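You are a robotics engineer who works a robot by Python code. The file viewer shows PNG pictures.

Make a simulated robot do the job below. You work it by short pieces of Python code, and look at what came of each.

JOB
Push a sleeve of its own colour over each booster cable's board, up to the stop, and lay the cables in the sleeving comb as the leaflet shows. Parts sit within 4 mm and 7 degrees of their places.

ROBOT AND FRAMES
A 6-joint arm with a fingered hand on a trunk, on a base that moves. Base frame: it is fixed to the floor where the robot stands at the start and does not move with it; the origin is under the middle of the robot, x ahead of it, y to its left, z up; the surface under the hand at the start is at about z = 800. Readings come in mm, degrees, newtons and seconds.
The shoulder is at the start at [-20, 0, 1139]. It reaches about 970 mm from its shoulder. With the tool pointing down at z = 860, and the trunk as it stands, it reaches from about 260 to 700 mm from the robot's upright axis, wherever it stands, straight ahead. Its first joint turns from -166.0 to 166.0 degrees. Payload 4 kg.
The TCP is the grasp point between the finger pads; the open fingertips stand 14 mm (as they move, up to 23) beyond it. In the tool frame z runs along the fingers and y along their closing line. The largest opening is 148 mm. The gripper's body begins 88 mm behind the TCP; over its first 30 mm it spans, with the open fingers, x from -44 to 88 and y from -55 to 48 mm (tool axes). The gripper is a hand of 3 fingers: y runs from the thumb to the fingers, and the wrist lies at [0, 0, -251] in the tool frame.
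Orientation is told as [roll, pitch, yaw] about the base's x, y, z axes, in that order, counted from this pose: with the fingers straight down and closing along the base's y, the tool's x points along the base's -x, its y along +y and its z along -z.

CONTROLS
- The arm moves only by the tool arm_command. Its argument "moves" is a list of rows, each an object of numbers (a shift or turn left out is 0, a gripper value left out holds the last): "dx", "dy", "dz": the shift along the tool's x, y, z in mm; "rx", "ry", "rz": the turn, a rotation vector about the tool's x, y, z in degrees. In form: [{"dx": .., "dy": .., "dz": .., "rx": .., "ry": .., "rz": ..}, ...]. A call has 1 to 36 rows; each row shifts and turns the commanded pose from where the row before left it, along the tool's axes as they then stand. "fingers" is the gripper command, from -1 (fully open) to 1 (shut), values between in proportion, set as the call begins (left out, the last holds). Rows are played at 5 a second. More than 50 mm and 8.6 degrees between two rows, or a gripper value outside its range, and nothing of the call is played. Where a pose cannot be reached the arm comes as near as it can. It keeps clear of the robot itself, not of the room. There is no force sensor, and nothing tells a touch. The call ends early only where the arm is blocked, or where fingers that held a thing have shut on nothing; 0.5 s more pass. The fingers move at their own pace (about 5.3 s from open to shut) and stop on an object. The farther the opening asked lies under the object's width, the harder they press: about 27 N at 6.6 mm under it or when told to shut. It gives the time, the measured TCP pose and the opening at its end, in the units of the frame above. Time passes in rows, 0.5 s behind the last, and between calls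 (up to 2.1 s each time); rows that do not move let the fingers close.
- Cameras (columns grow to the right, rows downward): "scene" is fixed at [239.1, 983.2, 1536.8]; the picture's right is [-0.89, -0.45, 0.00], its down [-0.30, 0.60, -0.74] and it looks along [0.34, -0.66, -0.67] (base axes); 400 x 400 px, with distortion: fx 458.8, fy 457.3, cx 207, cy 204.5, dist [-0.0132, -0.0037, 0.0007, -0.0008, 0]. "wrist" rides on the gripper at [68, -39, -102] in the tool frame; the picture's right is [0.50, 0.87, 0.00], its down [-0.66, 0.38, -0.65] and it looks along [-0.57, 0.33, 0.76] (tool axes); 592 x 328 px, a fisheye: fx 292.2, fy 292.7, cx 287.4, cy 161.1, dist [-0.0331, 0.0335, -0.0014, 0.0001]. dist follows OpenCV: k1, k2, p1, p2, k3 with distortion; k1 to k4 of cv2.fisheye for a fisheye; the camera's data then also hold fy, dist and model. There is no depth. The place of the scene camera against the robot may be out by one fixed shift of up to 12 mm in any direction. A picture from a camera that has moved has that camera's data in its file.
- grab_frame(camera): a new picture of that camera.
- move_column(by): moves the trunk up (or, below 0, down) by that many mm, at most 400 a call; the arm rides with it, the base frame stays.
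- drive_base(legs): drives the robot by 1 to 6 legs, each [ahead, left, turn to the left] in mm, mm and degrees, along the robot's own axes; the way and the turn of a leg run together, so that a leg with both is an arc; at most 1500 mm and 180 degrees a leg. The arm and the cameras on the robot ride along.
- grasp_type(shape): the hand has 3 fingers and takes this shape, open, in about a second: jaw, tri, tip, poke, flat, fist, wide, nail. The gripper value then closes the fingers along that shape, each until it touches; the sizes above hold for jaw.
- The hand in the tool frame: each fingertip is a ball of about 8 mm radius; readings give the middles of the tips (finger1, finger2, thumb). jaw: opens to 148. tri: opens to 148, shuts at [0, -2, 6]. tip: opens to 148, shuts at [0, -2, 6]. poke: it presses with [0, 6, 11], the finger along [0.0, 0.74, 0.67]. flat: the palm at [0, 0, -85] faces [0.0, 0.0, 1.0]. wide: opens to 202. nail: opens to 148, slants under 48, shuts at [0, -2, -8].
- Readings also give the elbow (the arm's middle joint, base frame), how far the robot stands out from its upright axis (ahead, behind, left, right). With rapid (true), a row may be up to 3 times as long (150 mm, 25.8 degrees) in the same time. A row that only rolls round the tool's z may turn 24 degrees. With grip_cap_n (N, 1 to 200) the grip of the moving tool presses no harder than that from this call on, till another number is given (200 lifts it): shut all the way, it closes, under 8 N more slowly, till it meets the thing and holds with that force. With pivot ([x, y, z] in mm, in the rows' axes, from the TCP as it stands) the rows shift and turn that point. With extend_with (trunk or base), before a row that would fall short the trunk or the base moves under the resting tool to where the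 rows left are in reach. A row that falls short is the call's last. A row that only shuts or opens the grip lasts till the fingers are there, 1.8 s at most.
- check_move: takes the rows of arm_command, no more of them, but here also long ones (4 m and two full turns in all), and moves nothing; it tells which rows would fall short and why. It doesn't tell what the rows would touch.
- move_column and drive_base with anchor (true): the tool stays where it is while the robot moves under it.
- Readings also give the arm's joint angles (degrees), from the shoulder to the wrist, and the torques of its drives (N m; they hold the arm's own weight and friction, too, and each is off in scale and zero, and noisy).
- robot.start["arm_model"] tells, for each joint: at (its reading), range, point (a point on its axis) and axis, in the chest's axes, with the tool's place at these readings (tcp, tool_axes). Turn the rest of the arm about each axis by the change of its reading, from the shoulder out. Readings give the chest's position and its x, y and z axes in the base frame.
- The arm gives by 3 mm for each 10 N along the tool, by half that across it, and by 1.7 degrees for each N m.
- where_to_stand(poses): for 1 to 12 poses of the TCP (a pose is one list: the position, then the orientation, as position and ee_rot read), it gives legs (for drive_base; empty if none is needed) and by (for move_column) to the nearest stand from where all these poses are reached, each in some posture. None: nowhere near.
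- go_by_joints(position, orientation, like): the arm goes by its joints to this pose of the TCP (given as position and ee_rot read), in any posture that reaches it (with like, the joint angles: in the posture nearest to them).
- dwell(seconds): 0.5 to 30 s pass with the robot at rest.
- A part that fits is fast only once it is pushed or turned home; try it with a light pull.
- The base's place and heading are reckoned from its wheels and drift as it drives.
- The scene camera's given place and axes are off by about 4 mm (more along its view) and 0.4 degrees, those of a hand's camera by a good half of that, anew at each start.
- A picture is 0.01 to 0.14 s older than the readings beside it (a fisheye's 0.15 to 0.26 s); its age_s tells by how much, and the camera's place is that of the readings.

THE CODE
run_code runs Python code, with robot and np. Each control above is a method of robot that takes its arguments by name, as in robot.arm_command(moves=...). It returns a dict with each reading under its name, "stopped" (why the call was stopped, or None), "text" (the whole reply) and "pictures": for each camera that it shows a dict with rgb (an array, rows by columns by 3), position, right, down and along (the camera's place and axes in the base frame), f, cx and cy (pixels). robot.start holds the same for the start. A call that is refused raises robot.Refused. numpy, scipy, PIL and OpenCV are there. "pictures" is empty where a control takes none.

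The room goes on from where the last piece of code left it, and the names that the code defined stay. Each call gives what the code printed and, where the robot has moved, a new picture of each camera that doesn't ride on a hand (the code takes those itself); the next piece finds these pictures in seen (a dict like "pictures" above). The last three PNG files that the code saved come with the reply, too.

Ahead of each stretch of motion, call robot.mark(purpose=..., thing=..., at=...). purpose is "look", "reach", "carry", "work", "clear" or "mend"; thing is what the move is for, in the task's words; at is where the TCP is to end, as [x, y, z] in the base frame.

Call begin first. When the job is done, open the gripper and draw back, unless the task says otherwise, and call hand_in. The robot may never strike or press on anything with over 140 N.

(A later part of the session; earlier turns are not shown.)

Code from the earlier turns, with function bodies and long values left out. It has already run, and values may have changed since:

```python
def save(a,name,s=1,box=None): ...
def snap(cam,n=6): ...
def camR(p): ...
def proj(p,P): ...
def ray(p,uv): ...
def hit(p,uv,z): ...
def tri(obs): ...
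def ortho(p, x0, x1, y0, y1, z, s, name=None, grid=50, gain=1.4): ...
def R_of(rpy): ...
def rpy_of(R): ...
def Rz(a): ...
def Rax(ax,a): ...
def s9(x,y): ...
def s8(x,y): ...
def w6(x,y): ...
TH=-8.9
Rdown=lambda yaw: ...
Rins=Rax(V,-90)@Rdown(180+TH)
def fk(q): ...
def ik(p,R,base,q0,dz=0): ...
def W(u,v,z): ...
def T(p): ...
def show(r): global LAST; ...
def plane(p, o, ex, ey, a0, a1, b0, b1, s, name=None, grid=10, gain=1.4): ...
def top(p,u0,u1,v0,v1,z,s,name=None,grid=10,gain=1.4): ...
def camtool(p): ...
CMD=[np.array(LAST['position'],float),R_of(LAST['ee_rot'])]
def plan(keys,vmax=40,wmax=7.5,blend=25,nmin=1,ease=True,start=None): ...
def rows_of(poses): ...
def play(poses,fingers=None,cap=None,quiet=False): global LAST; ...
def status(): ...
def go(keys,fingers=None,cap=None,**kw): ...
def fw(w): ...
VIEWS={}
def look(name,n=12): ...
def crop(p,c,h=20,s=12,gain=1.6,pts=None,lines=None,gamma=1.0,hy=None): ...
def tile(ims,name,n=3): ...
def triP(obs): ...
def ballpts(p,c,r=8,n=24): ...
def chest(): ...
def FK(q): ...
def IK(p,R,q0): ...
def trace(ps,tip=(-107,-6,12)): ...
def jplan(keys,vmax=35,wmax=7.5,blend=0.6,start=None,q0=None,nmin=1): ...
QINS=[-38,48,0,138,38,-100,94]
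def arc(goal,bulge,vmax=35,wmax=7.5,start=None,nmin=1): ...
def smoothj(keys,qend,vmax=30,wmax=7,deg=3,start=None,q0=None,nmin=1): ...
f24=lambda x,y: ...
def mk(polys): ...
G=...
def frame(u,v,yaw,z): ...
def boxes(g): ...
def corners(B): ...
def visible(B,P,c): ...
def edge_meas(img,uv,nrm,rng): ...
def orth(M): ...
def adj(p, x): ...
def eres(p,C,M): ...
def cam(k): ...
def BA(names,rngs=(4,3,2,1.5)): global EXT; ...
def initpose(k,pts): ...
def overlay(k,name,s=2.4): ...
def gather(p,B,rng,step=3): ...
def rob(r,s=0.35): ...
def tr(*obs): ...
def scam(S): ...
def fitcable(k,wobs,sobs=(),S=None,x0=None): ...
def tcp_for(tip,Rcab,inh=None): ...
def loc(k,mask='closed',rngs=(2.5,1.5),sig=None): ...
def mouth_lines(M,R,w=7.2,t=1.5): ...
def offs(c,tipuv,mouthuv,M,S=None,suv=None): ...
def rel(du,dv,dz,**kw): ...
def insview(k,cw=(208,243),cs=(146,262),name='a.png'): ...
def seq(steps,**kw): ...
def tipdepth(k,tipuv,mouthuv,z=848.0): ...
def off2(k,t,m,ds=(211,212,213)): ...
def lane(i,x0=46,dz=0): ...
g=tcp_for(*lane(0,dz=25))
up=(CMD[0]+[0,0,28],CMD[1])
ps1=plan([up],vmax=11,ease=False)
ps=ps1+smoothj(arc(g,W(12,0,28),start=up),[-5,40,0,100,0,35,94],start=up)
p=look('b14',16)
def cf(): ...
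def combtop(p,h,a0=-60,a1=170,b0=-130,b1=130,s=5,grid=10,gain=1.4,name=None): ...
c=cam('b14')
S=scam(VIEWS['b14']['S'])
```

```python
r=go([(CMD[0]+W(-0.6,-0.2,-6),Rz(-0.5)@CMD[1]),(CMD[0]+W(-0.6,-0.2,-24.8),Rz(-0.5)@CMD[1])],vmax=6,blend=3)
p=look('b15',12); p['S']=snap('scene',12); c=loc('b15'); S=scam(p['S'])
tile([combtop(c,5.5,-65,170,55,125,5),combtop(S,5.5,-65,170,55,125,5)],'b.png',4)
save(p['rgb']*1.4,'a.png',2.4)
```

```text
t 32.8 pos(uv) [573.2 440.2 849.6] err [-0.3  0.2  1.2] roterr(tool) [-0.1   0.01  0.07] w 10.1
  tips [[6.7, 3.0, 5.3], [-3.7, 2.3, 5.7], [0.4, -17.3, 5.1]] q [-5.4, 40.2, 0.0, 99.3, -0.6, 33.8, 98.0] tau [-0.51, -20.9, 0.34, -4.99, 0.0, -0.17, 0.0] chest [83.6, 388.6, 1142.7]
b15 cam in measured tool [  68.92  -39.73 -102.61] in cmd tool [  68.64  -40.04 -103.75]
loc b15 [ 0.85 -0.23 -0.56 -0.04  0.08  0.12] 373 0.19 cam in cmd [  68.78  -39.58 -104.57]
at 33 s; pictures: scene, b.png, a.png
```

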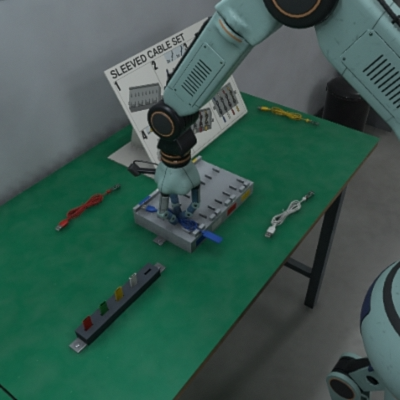

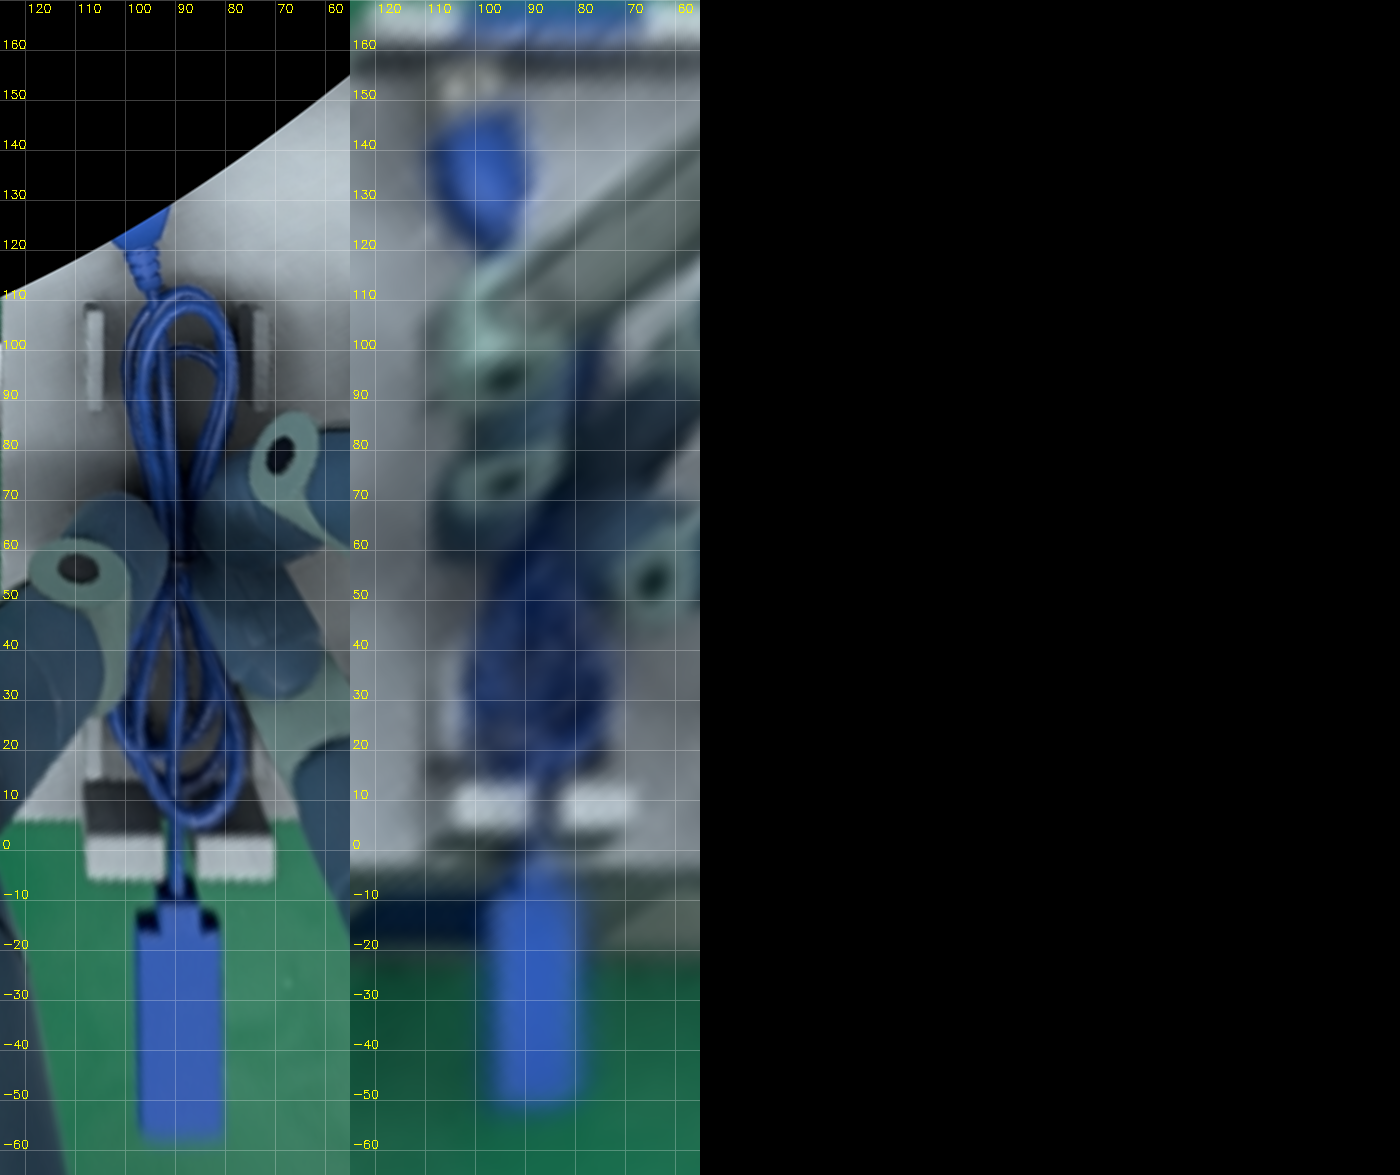

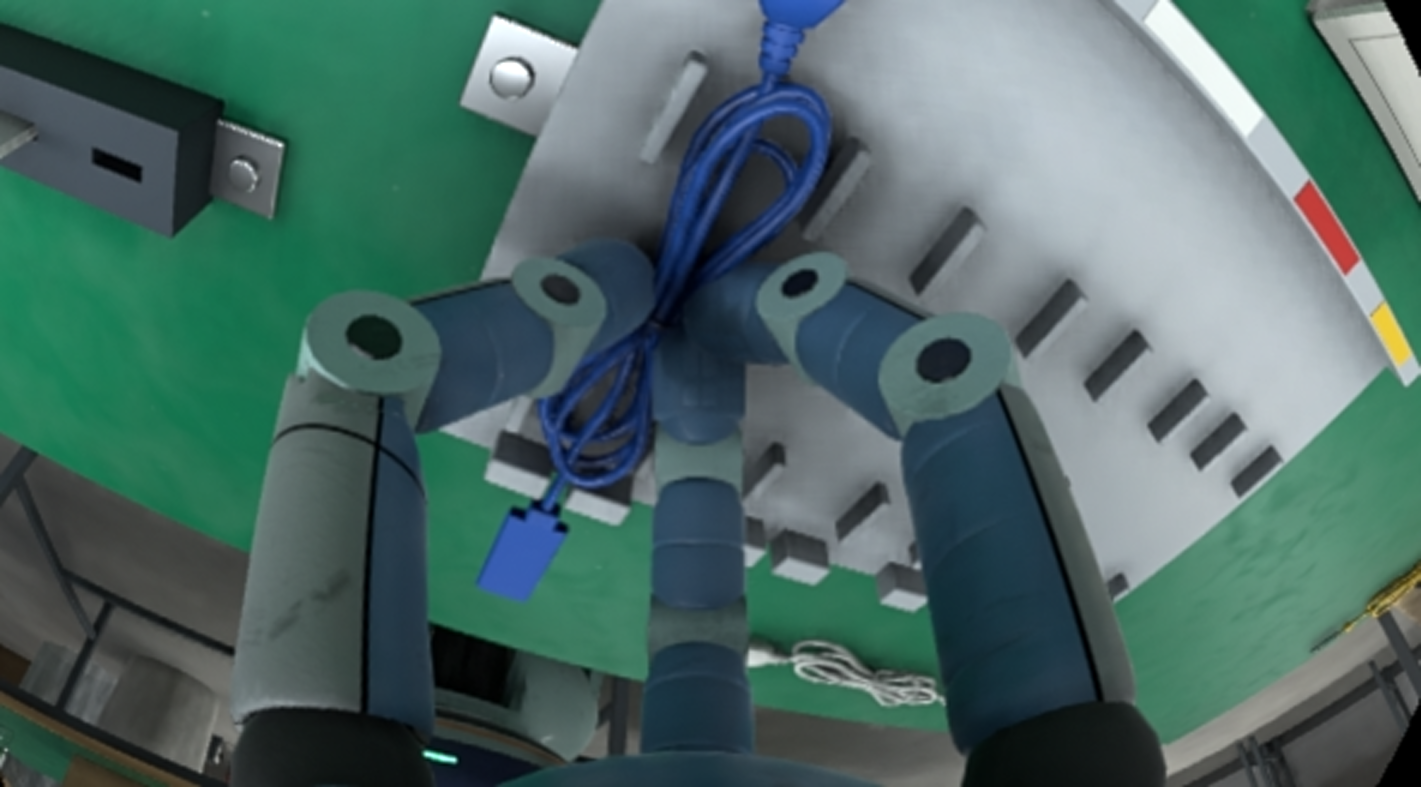

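```python
r=seq([(0,0.3,-1.8)])
robot.mark(purpose='clear',thing='blue booster cable',at=(CMD[0]+[0,0,35]).tolist())
r=seq([(0,0,0)]*4+[(0,0,3),(0,0,8),(0,0,12),(0,0,12)],fingers=fw(25))
p=look('b16',12); p['S']=snap('scene',12); c=loc('b16'); S=scam(p['S'])
tile([combtop(c,5.5,-65,170,55,125,5),combtop(S,5.5,-65,170,55,125,5)],'b.png',2)
save(p['rgb']*1.4,'a.png',2.4)
tile([top(q,360,440,130,370,805.5,5) for q in (cam('W0'),cam('S0'),c)],'c.png',1)
```

```text
t 33.2 pos(uv) [575.7 440.1 848.8] err [ 2.2 -0.2  2.2] roterr(tool) [-0.1   0.01  0.07] w 10.3
  tips [[6.7, 3.0, 5.3], [-3.7, 2.3, 5.7], [0.4, -17.3, 5.1]] q [-5.5, 40.4, 0.0, 99.1, -0.6, 33.8, 98.0] tau [-0.41, -18.46, 0.39, -5.12, 0.09, -0.41, -0.01] chest [83.3, 388.5, 1142.8]
t 35.9 pos(uv) [573.5 438.3 880.6] err [-0. -2. -1.] roterr(tool) [-0.1   0.01  0.07] w 22.8
  tips [[15.9, 9.6, 4.8], [-15.9, 8.9, 4.9], [0.1, -19.3, 5.9]] q [-5.4, 36.7, 0.0, 99.5, -0.5, 37.1, 98.0] tau [-0.58, -20.4, 0.19, -5.24, -0.06, -0.16, 0.01] chest [83.6, 388.5, 1142.7]
b16 cam in measured tool [  69.19  -40.91 -102.61] in cmd tool [  69.31  -39.04 -101.56]
loc b16 [ 0.84 -0.36  0.55 -0.03  0.05  0.15] 339 0.16 cam in cmd [  68.91  -38.29 -101.46]
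at 36 s; pictures: scene, b.png, a.png, c.png
```

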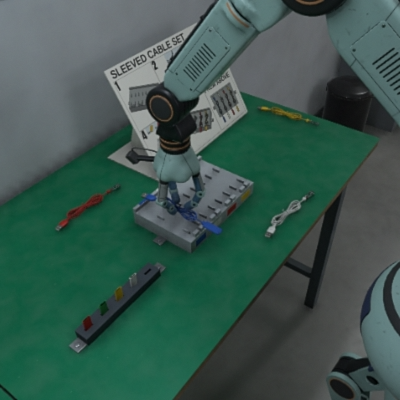

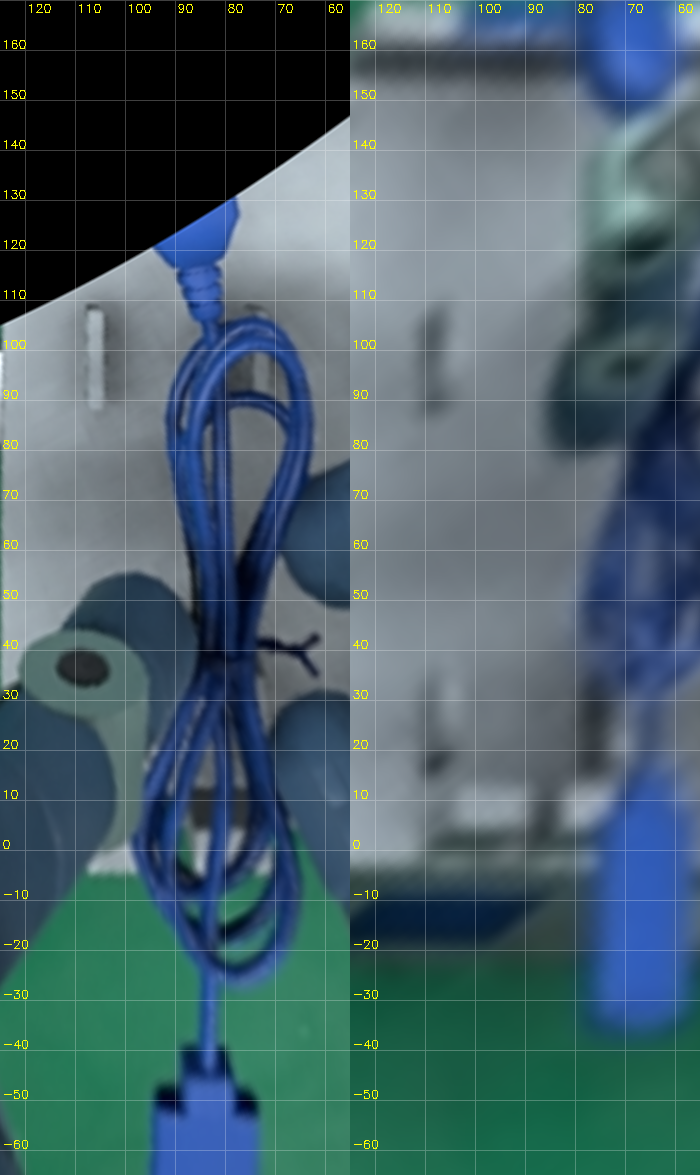

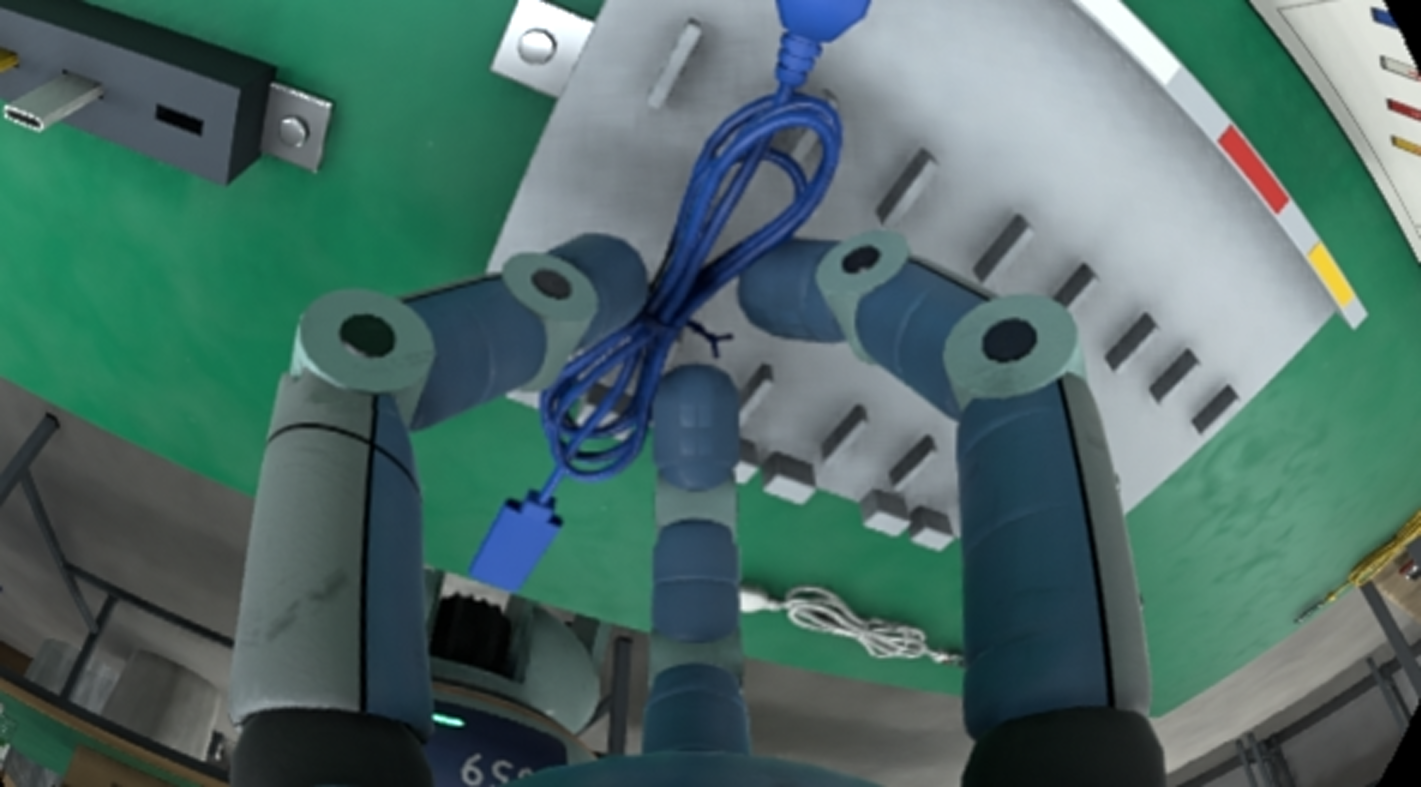

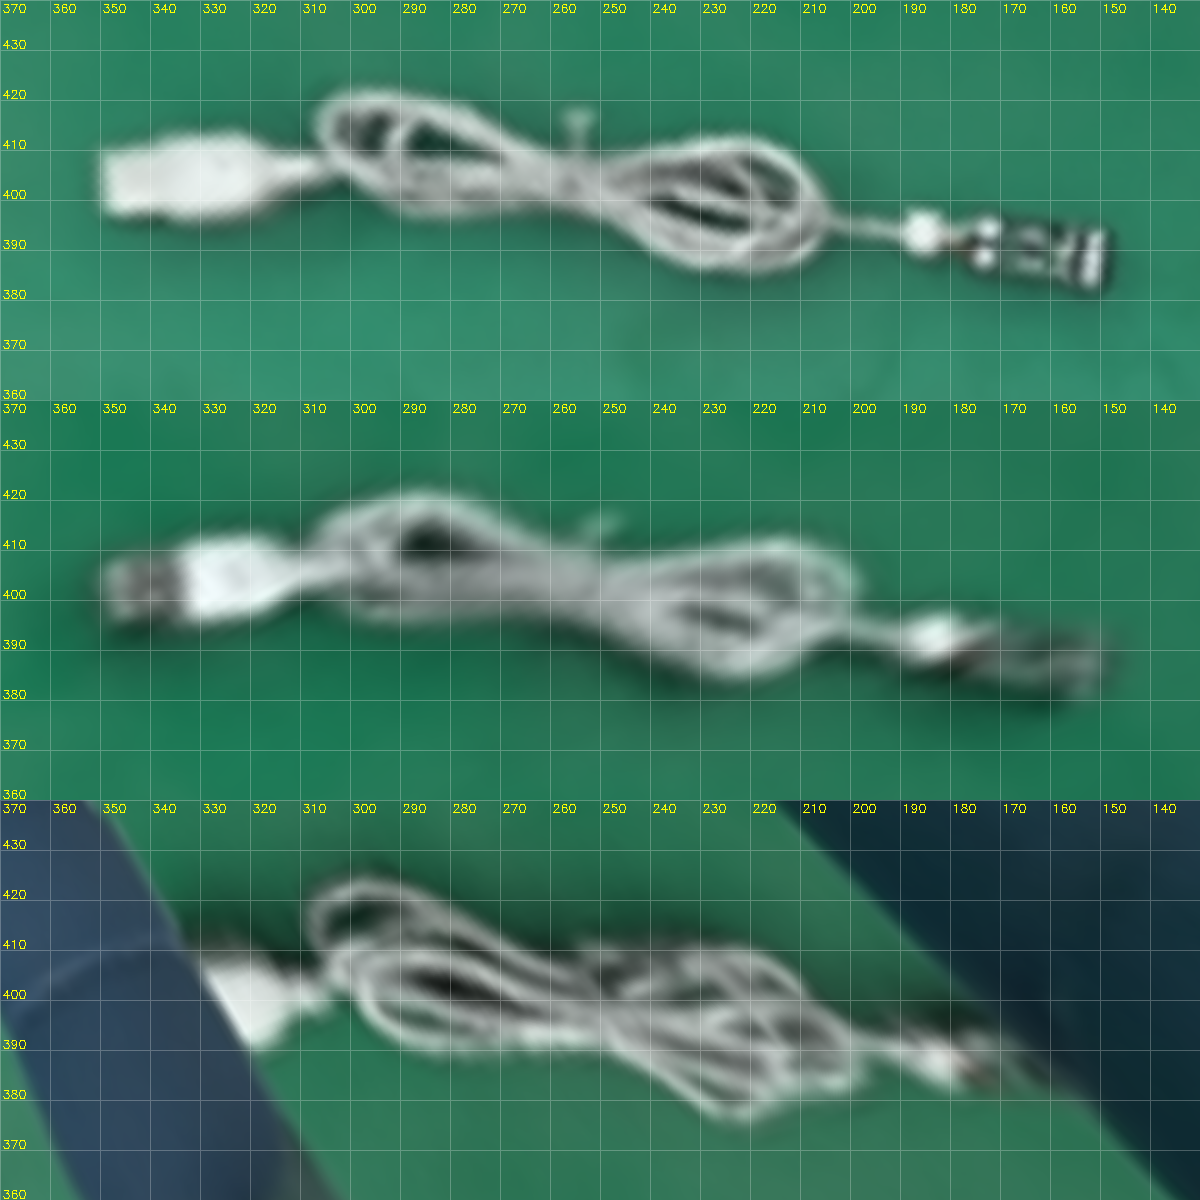

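```python
tile([combtop(c,37,-65,170,60,120,5),combtop(S,37,-65,170,60,120,5),combtop(c,39,-65,170,60,120,5),combtop(S,39,-65,170,60,120,5)],'b.png',4)
```

```text
at 36 s; pictures: b.png
```

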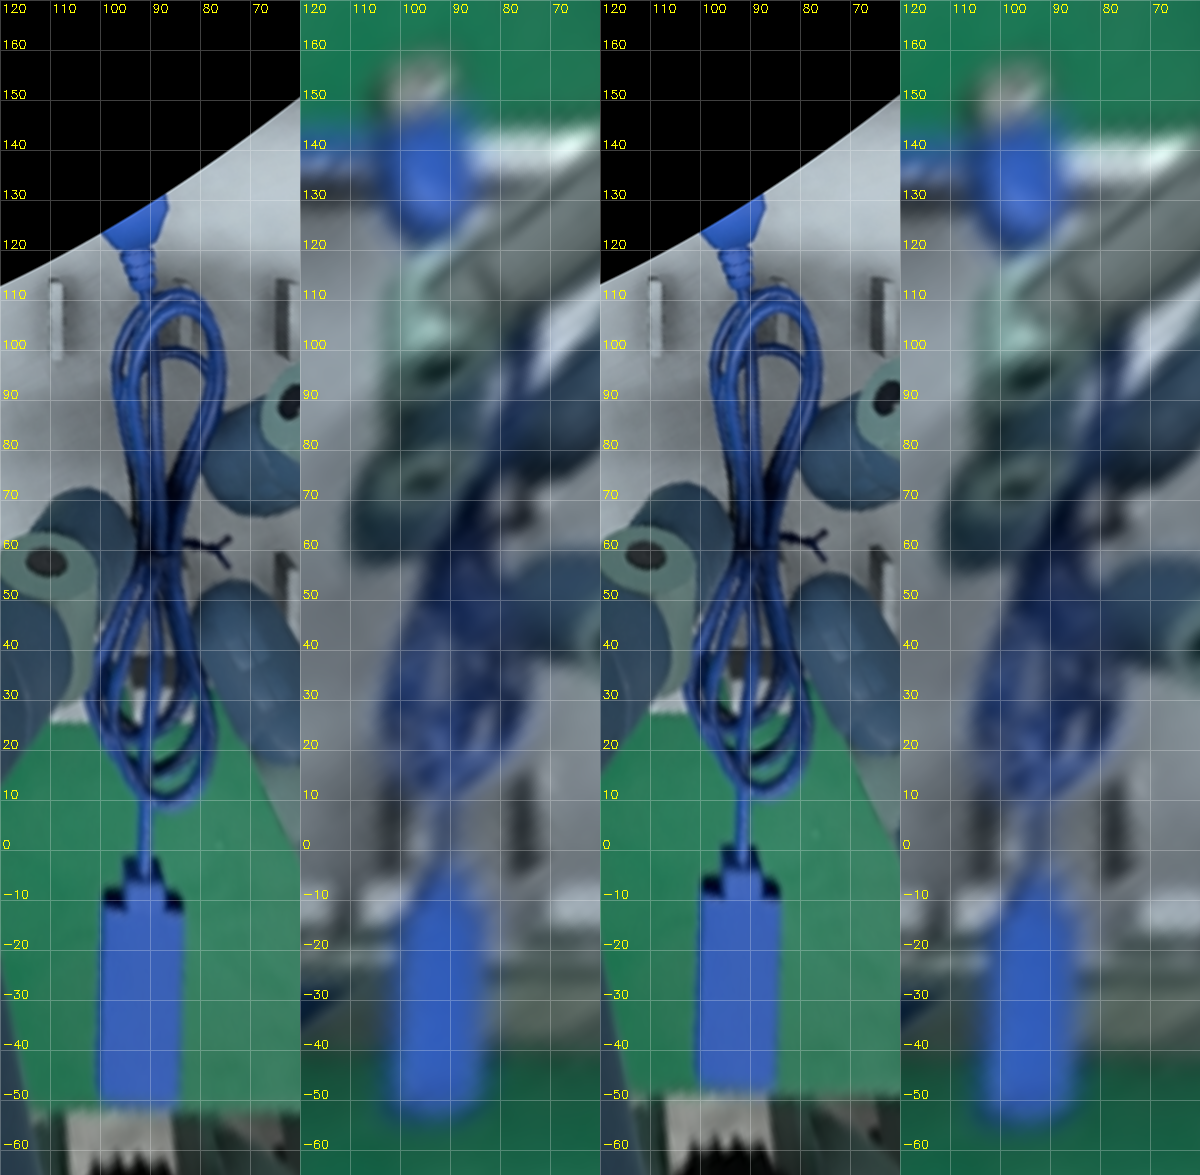

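```python
robot.mark(purpose='mend',thing='blue booster cable back into its lane',at=(CMD[0]+W(-0.3,0.5,-31.8)).tolist())
R1=Rz(1.7)@CMD[1]
r=go([(CMD[0]+W(-0.3,0.5,-12),R1),(CMD[0]+W(-0.3,0.5,-31.8),R1)],vmax=7,blend=3)
p=look('b17',8); p['S']=snap('scene',8); c=loc('b17'); S=scam(p['S'])
tile([combtop(c,5.5,-65,170,55,125,5),combtop(S,5.5,-65,170,55,125,5)],'b.png',2)
```

```text
t 37.5 pos(uv) [573.  440.9 850.1] err [-0.2  0.1  0.3] roterr(tool) [-0.1   0.01  0.07] w 23.8
  tips [[16.7, 9.7, 6.3], [-16.7, 10.4, 5.6], [-0.3, -20.8, 5.9]] q [-5.5, 40.2, 0.0, 99.2, -0.7, 34.0, 96.4] tau [-1.08, -19.21, 0.39, -4.56, -0.01, -0.1, 0.06] chest [83.4, 388.5, 1142.7]
b17 cam in measured tool [  68.93  -38.87 -100.92] in cmd tool [  68.74  -39.06 -101.16]
loc b17 [-0.11  0.14 -1.28 -0.02  0.    0.08] 298 0.16 cam in cmd [  68.57  -39.55 -102.77]
at 38 s; pictures: scene, b.png
```

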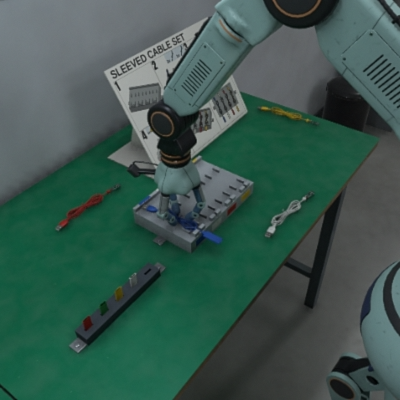

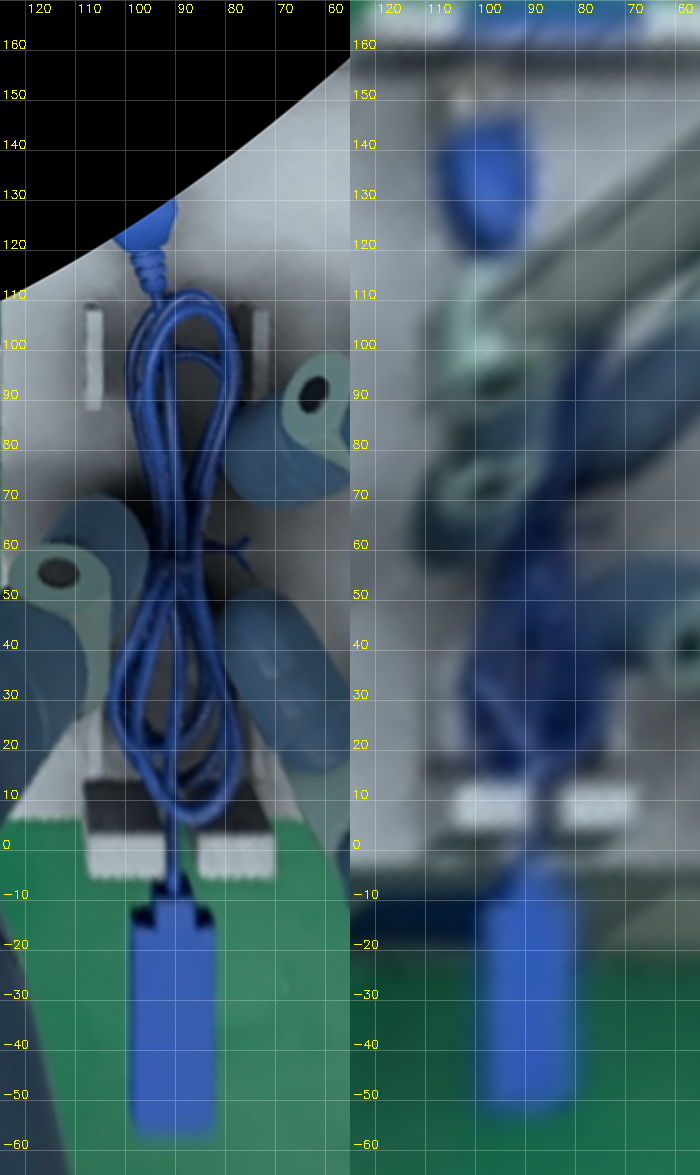

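```python
def grasp_pose(tie,ang,z):
    R=Rdown(TH+ang); return W(tie[0],tie[1],z)+R@[2,5.7,0],R
gw=grasp_pose((402.5,254.5),-97.7,850)
robot.mark(purpose='clear',thing='blue booster cable',at=(CMD[0]+[0,0,40]).tolist())
r=seq([(0,0,1),(0,0,2),(0,0,3),(0,0,8),(0,0,13),(0,0,13)],fingers=fw(52))
p=look('b18',8); p['S']=snap('scene',8); c=loc('b18','half'); S=scam(p['S'])
tile([combtop(c,6.5,-65,170,55,125,5),combtop(S,6.5,-65,170,55,125,5)],'b.png',2)
ps=plan(arc(gw,[0,0,22]),vmax=30)
trace(ps,(0,0,14)); print(robot.check_move(moves=rows_of(ps))['text'])
```

```text
t 39.6 pos(uv) [570.8 441.1 889.8] err [-2.4  0.4  0. ] roterr(tool) [-0.1   0.01  0.07] w 51.7
  tips [[30.0, 17.1, 6.2], [-30.3, 16.7, 6.3], [0.3, -34.2, 6.8]] q [-5.5, 35.6, 0.0, 99.8, -0.6, 37.9, 96.4] tau [-0.33, -19.37, 0.2, -5.78, -0.03, 0.0, 0.01] chest [83.6, 388.6, 1142.7]
b18 cam in measured tool [  70.73  -39.   -102.12] in cmd tool [  68.38  -39.4  -102.06]
loc b18 [ 0.54 -1.16  0.65  0.02  0.03 -0.03] 276 0.17 cam in cmd [  68.29  -39.18 -101.35]
[566.98 433.76 891.35] tip [566.95 433.86 877.35] usb [661.4  452.03 879.29] wrist [ 567.44  432.07 1142.34] [ -4.83  34.84   0.   101.15  -0.28  37.35  92.26]
[553.13 418.21 894.06] tip [553.1  418.3  880.06] usb [644.61 447.88 882.05] wrist [ 553.65  416.68 1145.05] [ -3.17  33.01   0.   104.41  -0.03  35.94  83.39]
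[539.28 402.66 895.69] tip [539.25 402.74 881.69] usb [626.46 443.28 883.71] wrist [ 539.84  401.29 1146.68] [ -1.42  31.38   0.   107.48   0.27  34.5   74.38]
[525.43 387.11 896.07] tip [525.4  387.18 882.07] usb [607.   438.08 884.12] wrist [ 526.02  385.91 1147.07] [  0.44  29.98   0.   110.39   0.6   33.    65.23]
[511.58 371.56 895.21] tip [511.55 371.62 881.21] usb [586.32 432.11 883.29] wrist [ 512.17  370.52 1146.21] [  2.41  28.83   0.   113.14   0.99  31.42  55.91]
[497.74 356.01 893.11] tip [497.7  356.06 879.11] usb [564.52 425.24 881.2 ] wrist [ 498.3   355.14 1144.11] [  4.49  27.92   0.   115.73   1.45  29.76  46.42]
[483.89 340.46 889.76] tip [483.86 340.5  875.76] usb [541.72 417.32 877.86] wrist [ 484.41  339.75 1140.76] [  6.69  27.28   0.   118.16   1.99  27.99  36.71]
[470.04 324.91 885.18] tip [470.01 324.95 871.18] usb [518.05 408.26 873.27] wrist [ 470.51  324.35 1136.18] [  9.    26.94   0.   120.41   2.65  26.12  26.78]
[456.19 309.36 879.35] tip [456.17 309.39 865.35] usb [493.67 397.95 867.43] wrist [ 456.58  308.95 1130.35] [ 11.42  26.89   0.   122.49   3.46  24.14  16.57]
[442.34 293.81 872.27] tip [442.33 293.83 858.27] usb [468.72 386.31 860.35] wrist [ 442.64  293.54 1123.27] [ 13.96  27.17   0.   124.36   4.47  22.05   6.05]
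[428.5  278.27 863.96] tip [428.49 278.27 849.96] usb [443.38 373.29 852.01] wrist [ 428.68  278.11 1114.96] [ 16.6   27.79   0.   126.01   5.76  19.86  -4.88]
[414.65 262.72 854.56] tip [414.64 262.72 840.56] usb [417.81 358.84 842.57] wrist [ 414.71  262.67 1105.56] [ 19.35  28.74   0.   127.43   7.45  17.6  -16.31]
[408.42 255.72 850.  ] tip [408.42 255.72 836.  ] usb [406.28 351.87 838.  ] wrist [ 408.42  255.72 1101.  ] [ 20.62  29.28   0.   127.98   8.37  16.58 -21.65]
every row is in reach
fingertips at the last pose, as now bent (base frame): [[468.0, 214.0, 844.0], [450.0, 155.0, 844.0], [410.0, 200.0, 844.0]]
at 40 s; pictures: scene, b.png
```

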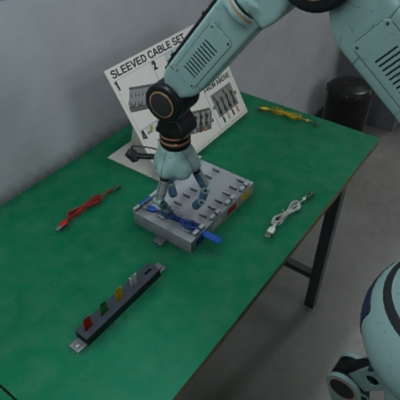

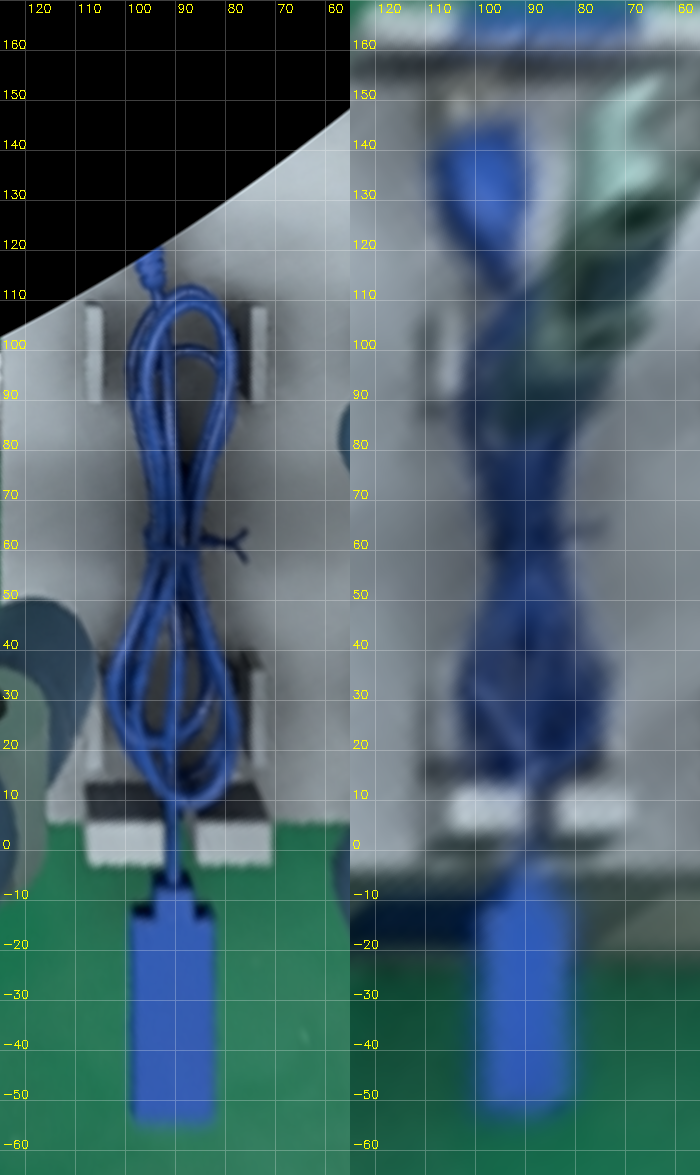

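```python
robot.mark(purpose='reach',thing='white booster cable',at=(gw[0]-[0,0,35]).tolist())
r=play(ps)
p=look('w1',12); c=loc('w1','half')
save(p['rgb']*1.4,'a.png',2.4)
def tooltop(k,z,s=6,name=None,gain=1.5):
    pc,R=VIEWS[k]['cmd']; return plane(cam(k),[pc[0],pc[1],z],R[:,1],R[:,0],-35,30,-125,85,s,name,10,gain)
tile([tooltop('w1',806.5,gain=1.2),tooltop('b2',806.5),tooltop('b1',806.5)],'b.png',1)
```

```text
t 42.7 pos(uv) [410.5 256.8 851.2] err [2.1 1.1 1.2] roterr(tool) [-0.2 -0.1 -0.1] w 51.4
  tips [[30.0, 17.1, 6.2], [-29.9, 17.0, 6.1], [0.3, -34.2, 6.8]] q [20.4, 29.2, 0.0, 127.8, 8.5, 16.7, -21.7] tau [0.04, -16.01, 0.3, -3.52, -0.06, 0.04, 0.0] chest [83.6, 388.7, 1142.7]
w1 cam in measured tool [  68.75  -38.42 -101.55] in cmd tool [  70.21  -36.96 -102.5 ]
loc w1 [ 0.16  0.64  0.26  0.   -0.02  0.02] 136 0.28 cam in cmd [  68.98  -36.51 -103.27]
at 43 s; pictures: scene, a.png, b.png
```

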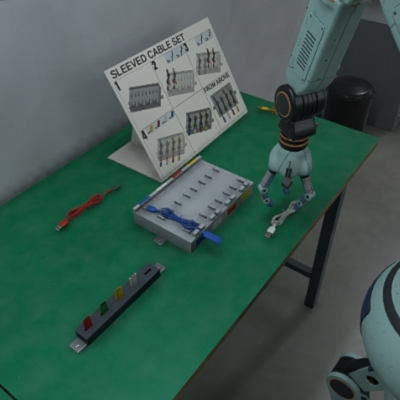

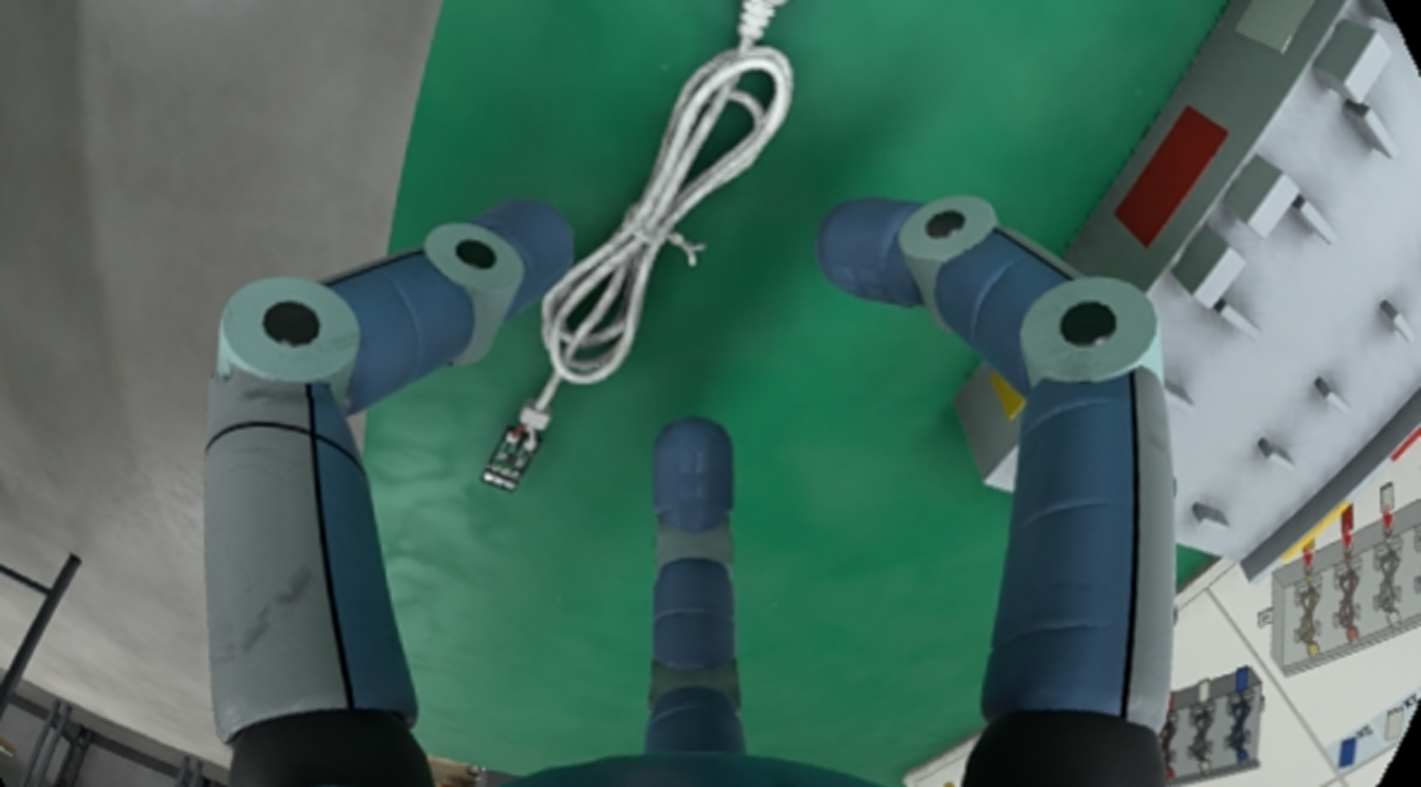

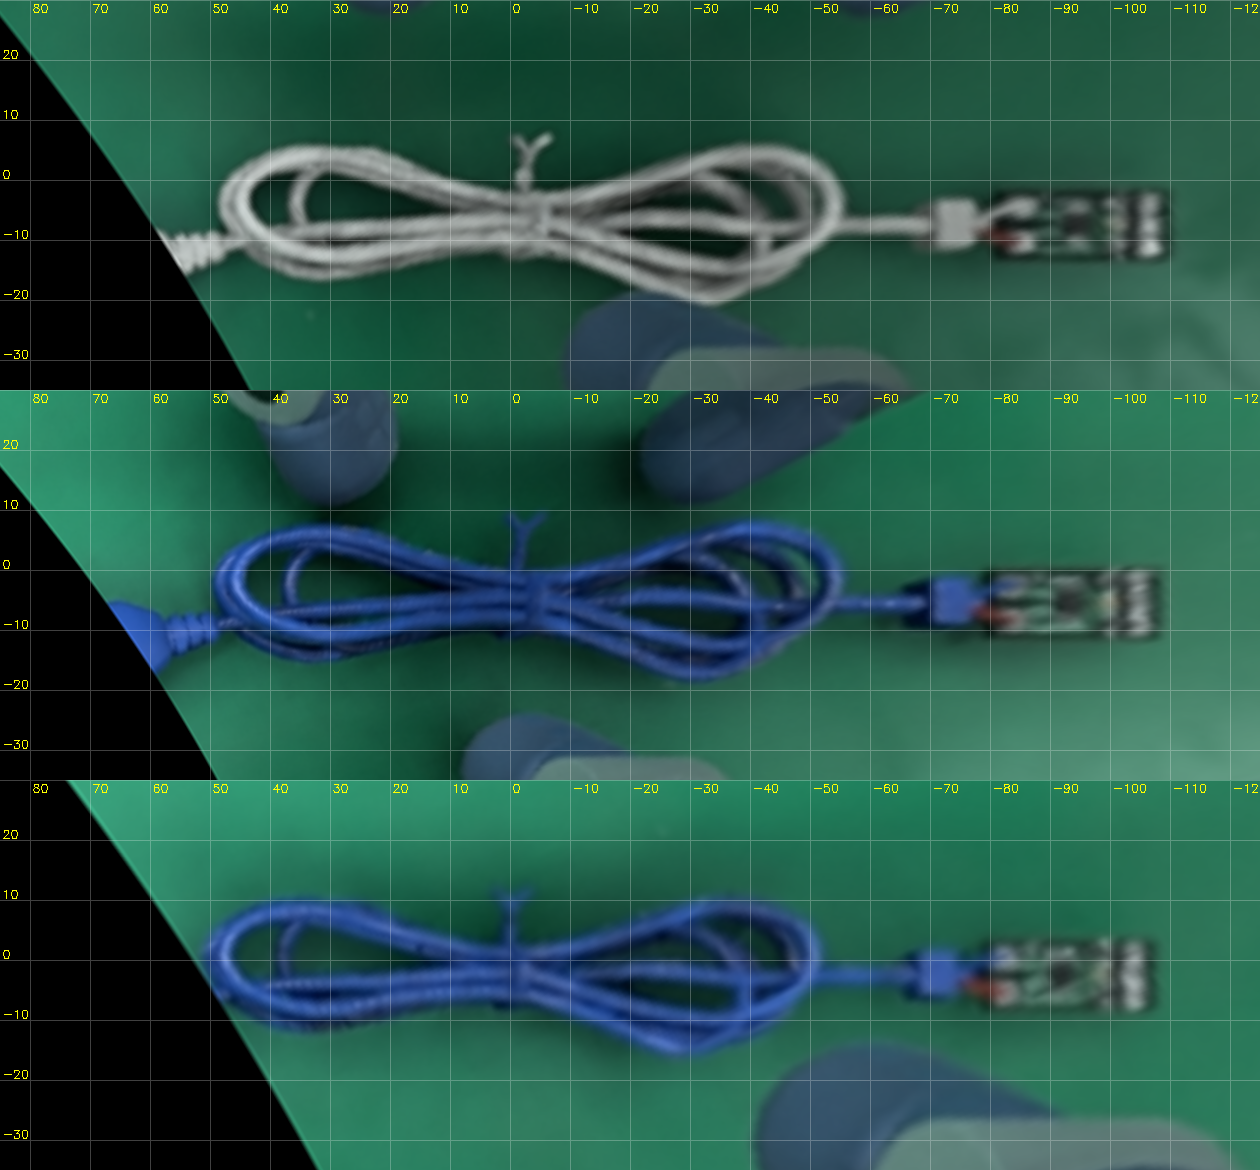

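```python
g=(CMD[0]+CMD[1]@[-1.5,-2.7,0],CMD[1]); g[0][2]=814.6
r=go([g],vmax=14)
r=play([g]*6,fingers=1,cap=25)
p=look('w2',8); c=loc('w2')
tile([crop(VIEWS[k],(280,135),95,4,hy=135,gain=1.3) for k in ('b3','w2')],'a.png',2)
MW=W(543.1,626.6,848)
INH=np.array([-108.6,-2.8,9.8,-0.4,0.1,-1.7])
RS=Rz(G['sy'])@Rins
pre=tcp_for(MW+[0,0,12],RS)
up=(CMD[0]+[0,0,45],CMD[1])
ps=plan([up],vmax=15)[:-1]; up=ps[-1]
ps+=smoothj(arc(pre,W(45,10,50),start=up),QINS,start=up)
trace(ps,(-108,-3,10)); print(robot.check_move(moves=rows_of(ps))['text'])
```

```text
t 43.7 pos(uv) [406.9 254.2 815.4] err [ 1.3 -0.4  0.8] roterr(tool) [-0.1  0.1  0.1] w 51.6
  tips [[30.0, 17.1, 6.2], [-29.9, 17.0, 6.1], [0.3, -34.2, 6.8]] q [20.7, 34.6, 0.0, 127.4, 11.7, 11.8, -25.1] tau [-0.28, -15.98, 0.36, -2.12, 0.02, 0.05, -0.04] chest [83.5, 388.5, 1142.7]
t 47.0 pos(uv) [406.9 254.5 814.9] err [ 1.4 -0.1  0.3] roterr(tool) [-0.2  0.  -0. ] w 10.6
  tips [[4.7, 2.8, 5.3], [-5.8, 3.4, 4.7], [-0.3, -17.7, 5.7]] q [20.7, 34.7, 0.0, 127.4, 11.9, 11.7, -25.3] tau [0.3, -17.08, 0.41, -2.77, 0.0, -0.07, 0.02] chest [83.6, 388.5, 1142.7]
w2 cam in measured tool [  68.17  -38.75 -101.44] in cmd tool [  68.28  -37.72 -101.6 ]
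loc w2 [ 0.13  0.35  0.03 -0.   -0.02 -0.01] 185 0.12 cam in cmd [  67.34  -37.49 -102.35]
[405.54 254.59 819.79] tip [388.1  147.97 809.79] usb [403.4  350.75 807.79] wrist [ 405.54  254.59 1070.79] [ 20.73  33.93   0.   127.63  11.25  12.35 -24.73]
[405.54 254.59 831.33] tip [388.1  147.97 821.33] usb [403.4  350.75 819.33] wrist [ 405.54  254.59 1082.33] [ 20.8   32.09   0.   127.98  10.09  13.82 -23.61]
[405.54 254.59 842.87] tip [388.1  147.97 832.87] usb [403.4  350.75 830.87] wrist [ 405.54  254.59 1093.87] [ 20.87  30.26   0.   128.27   9.13  15.34 -22.69]
[405.54 254.59 854.41] tip [388.1  147.97 844.41] usb [403.4  350.75 842.41] wrist [ 405.54  254.59 1105.41] [ 20.94  28.44   0.   128.49   8.33  16.91 -21.92]
[407.77 258.16 857.18] tip [388.74 151.66 848.83] usb [407.41 354.09 843.41] wrist [ 403.71  262.76 1108.11] [ 19.91  27.67   0.   129.4    6.19  15.42 -17.91]
[413.56 267.42 863.75] tip [391.09 161.43 857.87] usb [417.25 362.81 847.  ] wrist [ 398.89  280.33 1113.99] [ 17.64  25.95   0.   131.41   1.42  12.09  -9.  ]
[420.26 278.44 870.8 ] tip [394.45 173.17 865.66] usb [428.11 373.31 852.56] wrist [ 393.16  296.78 1119.66] [ 15.45  24.25   0.   133.37  -3.37   8.74  -0.09]
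[427.57 291.03 878.28] tip [398.6  186.66 872.07] usb [439.64 385.48 860.16] wrist [ 386.72  311.72 1125.07] [ 13.39  22.6    0.   135.25  -8.22   5.36   8.82]
[435.29 304.98 886.19] tip [403.38 201.67 877.07] usb [451.52 399.13 869.86] wrist [ 379.88  324.86 1130.19] [ 11.51  21.03   0.   137.02 -13.12   1.93  17.73]
[443.27 319.98 894.51] tip [408.74 218.04 880.73] usb [463.5  413.89 881.67] wrist [ 372.96  335.91 1134.93] [  9.88  19.54   0.   138.64 -18.09  -1.61  26.64]
[451.52 335.74 903.28] tip [414.75 235.65 883.16] usb [475.51 429.33 895.62] wrist [ 366.34  344.68 1139.21] [  8.56  18.2    0.   140.07 -23.12  -5.31  35.55]
[460.26 351.99 912.57] tip [421.65 254.55 884.5 ] usb [487.69 444.95 911.8 ] wrist [ 360.44  350.97 1142.87] [  7.59  17.03   0.   141.26 -28.16  -9.29  44.45]
[470.08 368.8  922.59] tip [430.03 275.28 884.88] usb [500.68 460.42 930.56] wrist [ 355.68  354.73 1145.56] [  7.02  16.15   0.   142.17 -33.06 -13.81  53.36]
[481.58 386.1  933.08] tip [440.61 298.28 884.28] usb [514.97 475.2  951.57] wrist [ 352.68  356.32 1146.38] [  6.8   15.76   0.   142.73 -37.1  -19.09  61.69]
[493.78 403.01 942.48] tip [452.65 322.16 882.94] usb [529.16 488.41 971.63] wrist [ 351.58  357.77 1144.3 ] [  6.54  16.06   0.   142.95 -38.86 -24.67  67.81]
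[506.46 421.54 950.82] tip [466.04 348.7  881.29] usb [543.08 502.12 990.31] wrist [ 351.29  362.42 1139.05] [  5.65  16.98   0.   143.11 -37.81 -30.6   71.62]
[519.07 442.97 958.37] tip [480.22 378.97 879.84] usb [ 556.24  517.73 1007.6 ] wrist [ 350.57  372.96 1130.74] [  3.63  18.44   0.   143.38 -33.87 -36.97  73.48]
[530.68 467.   965.15] tip [494.14 412.33 878.84] usb [ 567.96  535.06 1023.22] wrist [ 348.26  390.74 1119.77] [  0.22  20.38   0.   143.84 -27.28 -43.84  74.  ]
[539.93 491.36 970.54] tip [506.2  445.78 878.03] usb [ 577.05  552.36 1036.07] wrist [ 343.5   415.05 1106.9 ] [ -4.5   22.75   0.   144.37 -18.64 -51.1   73.86]
[545.51 511.78 973.77] tip [514.64 473.65 876.99] usb [ 582.33  566.54 1044.76] wrist [ 336.95  440.96 1094.13] [ -9.65  25.26   0.   144.7   -9.73 -57.84  73.76]
[548.38 529.13 975.42] tip [520.63 497.28 875.48] usb [ 584.6   578.25 1050.71] wrist [ 329.17  467.54 1081.03] [-15.    28.01   0.   144.68  -0.82 -64.31  74.11]
[549.34 544.82 976.03] tip [525.38 518.69 873.49] usb [ 584.36  588.48 1055.17] wrist [ 320.65  494.97 1066.66] [-20.54  31.16   0.   144.12   8.09 -70.75  75.23]
[548.98 560.48 975.94] tip [530.07 540.29 871.02] usb [ 581.67  598.27 1058.99] wrist [ 311.87  523.84 1049.67] [-26.21  34.91   0.   142.76  17.   -77.37  77.48]
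[547.42 577.66 975.03] tip [535.46 564.5  867.99] usb [ 575.99  608.5  1062.36] wrist [ 303.3   554.45 1028.6 ] [-31.86  39.44   0.   140.33  25.72 -84.2   81.21]
[544.17 595.22 973.05] tip [540.49 589.84 864.75] usb [ 567.    618.51 1064.33] wrist [ 295.53  583.29 1005.27] [-36.77  44.22   0.   137.11  33.22 -90.48  85.95]
[537.87 612.76 970.05] tip [543.34 615.4  861.72] usb [ 553.64  628.3  1064.41] wrist [287.1  610.04 980.49] [-41.08  49.03   0.   133.47  39.77 -96.3   91.21]
[533.45 620.62 968.49] tip [543.3  626.78 860.61] usb [ 545.66  632.74 1063.87] wrist [282.46 621.59 968.9 ] [-42.94  51.22   0.   131.76  42.6  -98.87  93.65]
every row is in reach
fingertips at the last pose, as now bent (base frame): [[628.0, 526.0, 974.0], [628.0, 526.0, 964.0], [632.0, 546.0, 969.0]]
at 47 s; pictures: scene, a.png
```

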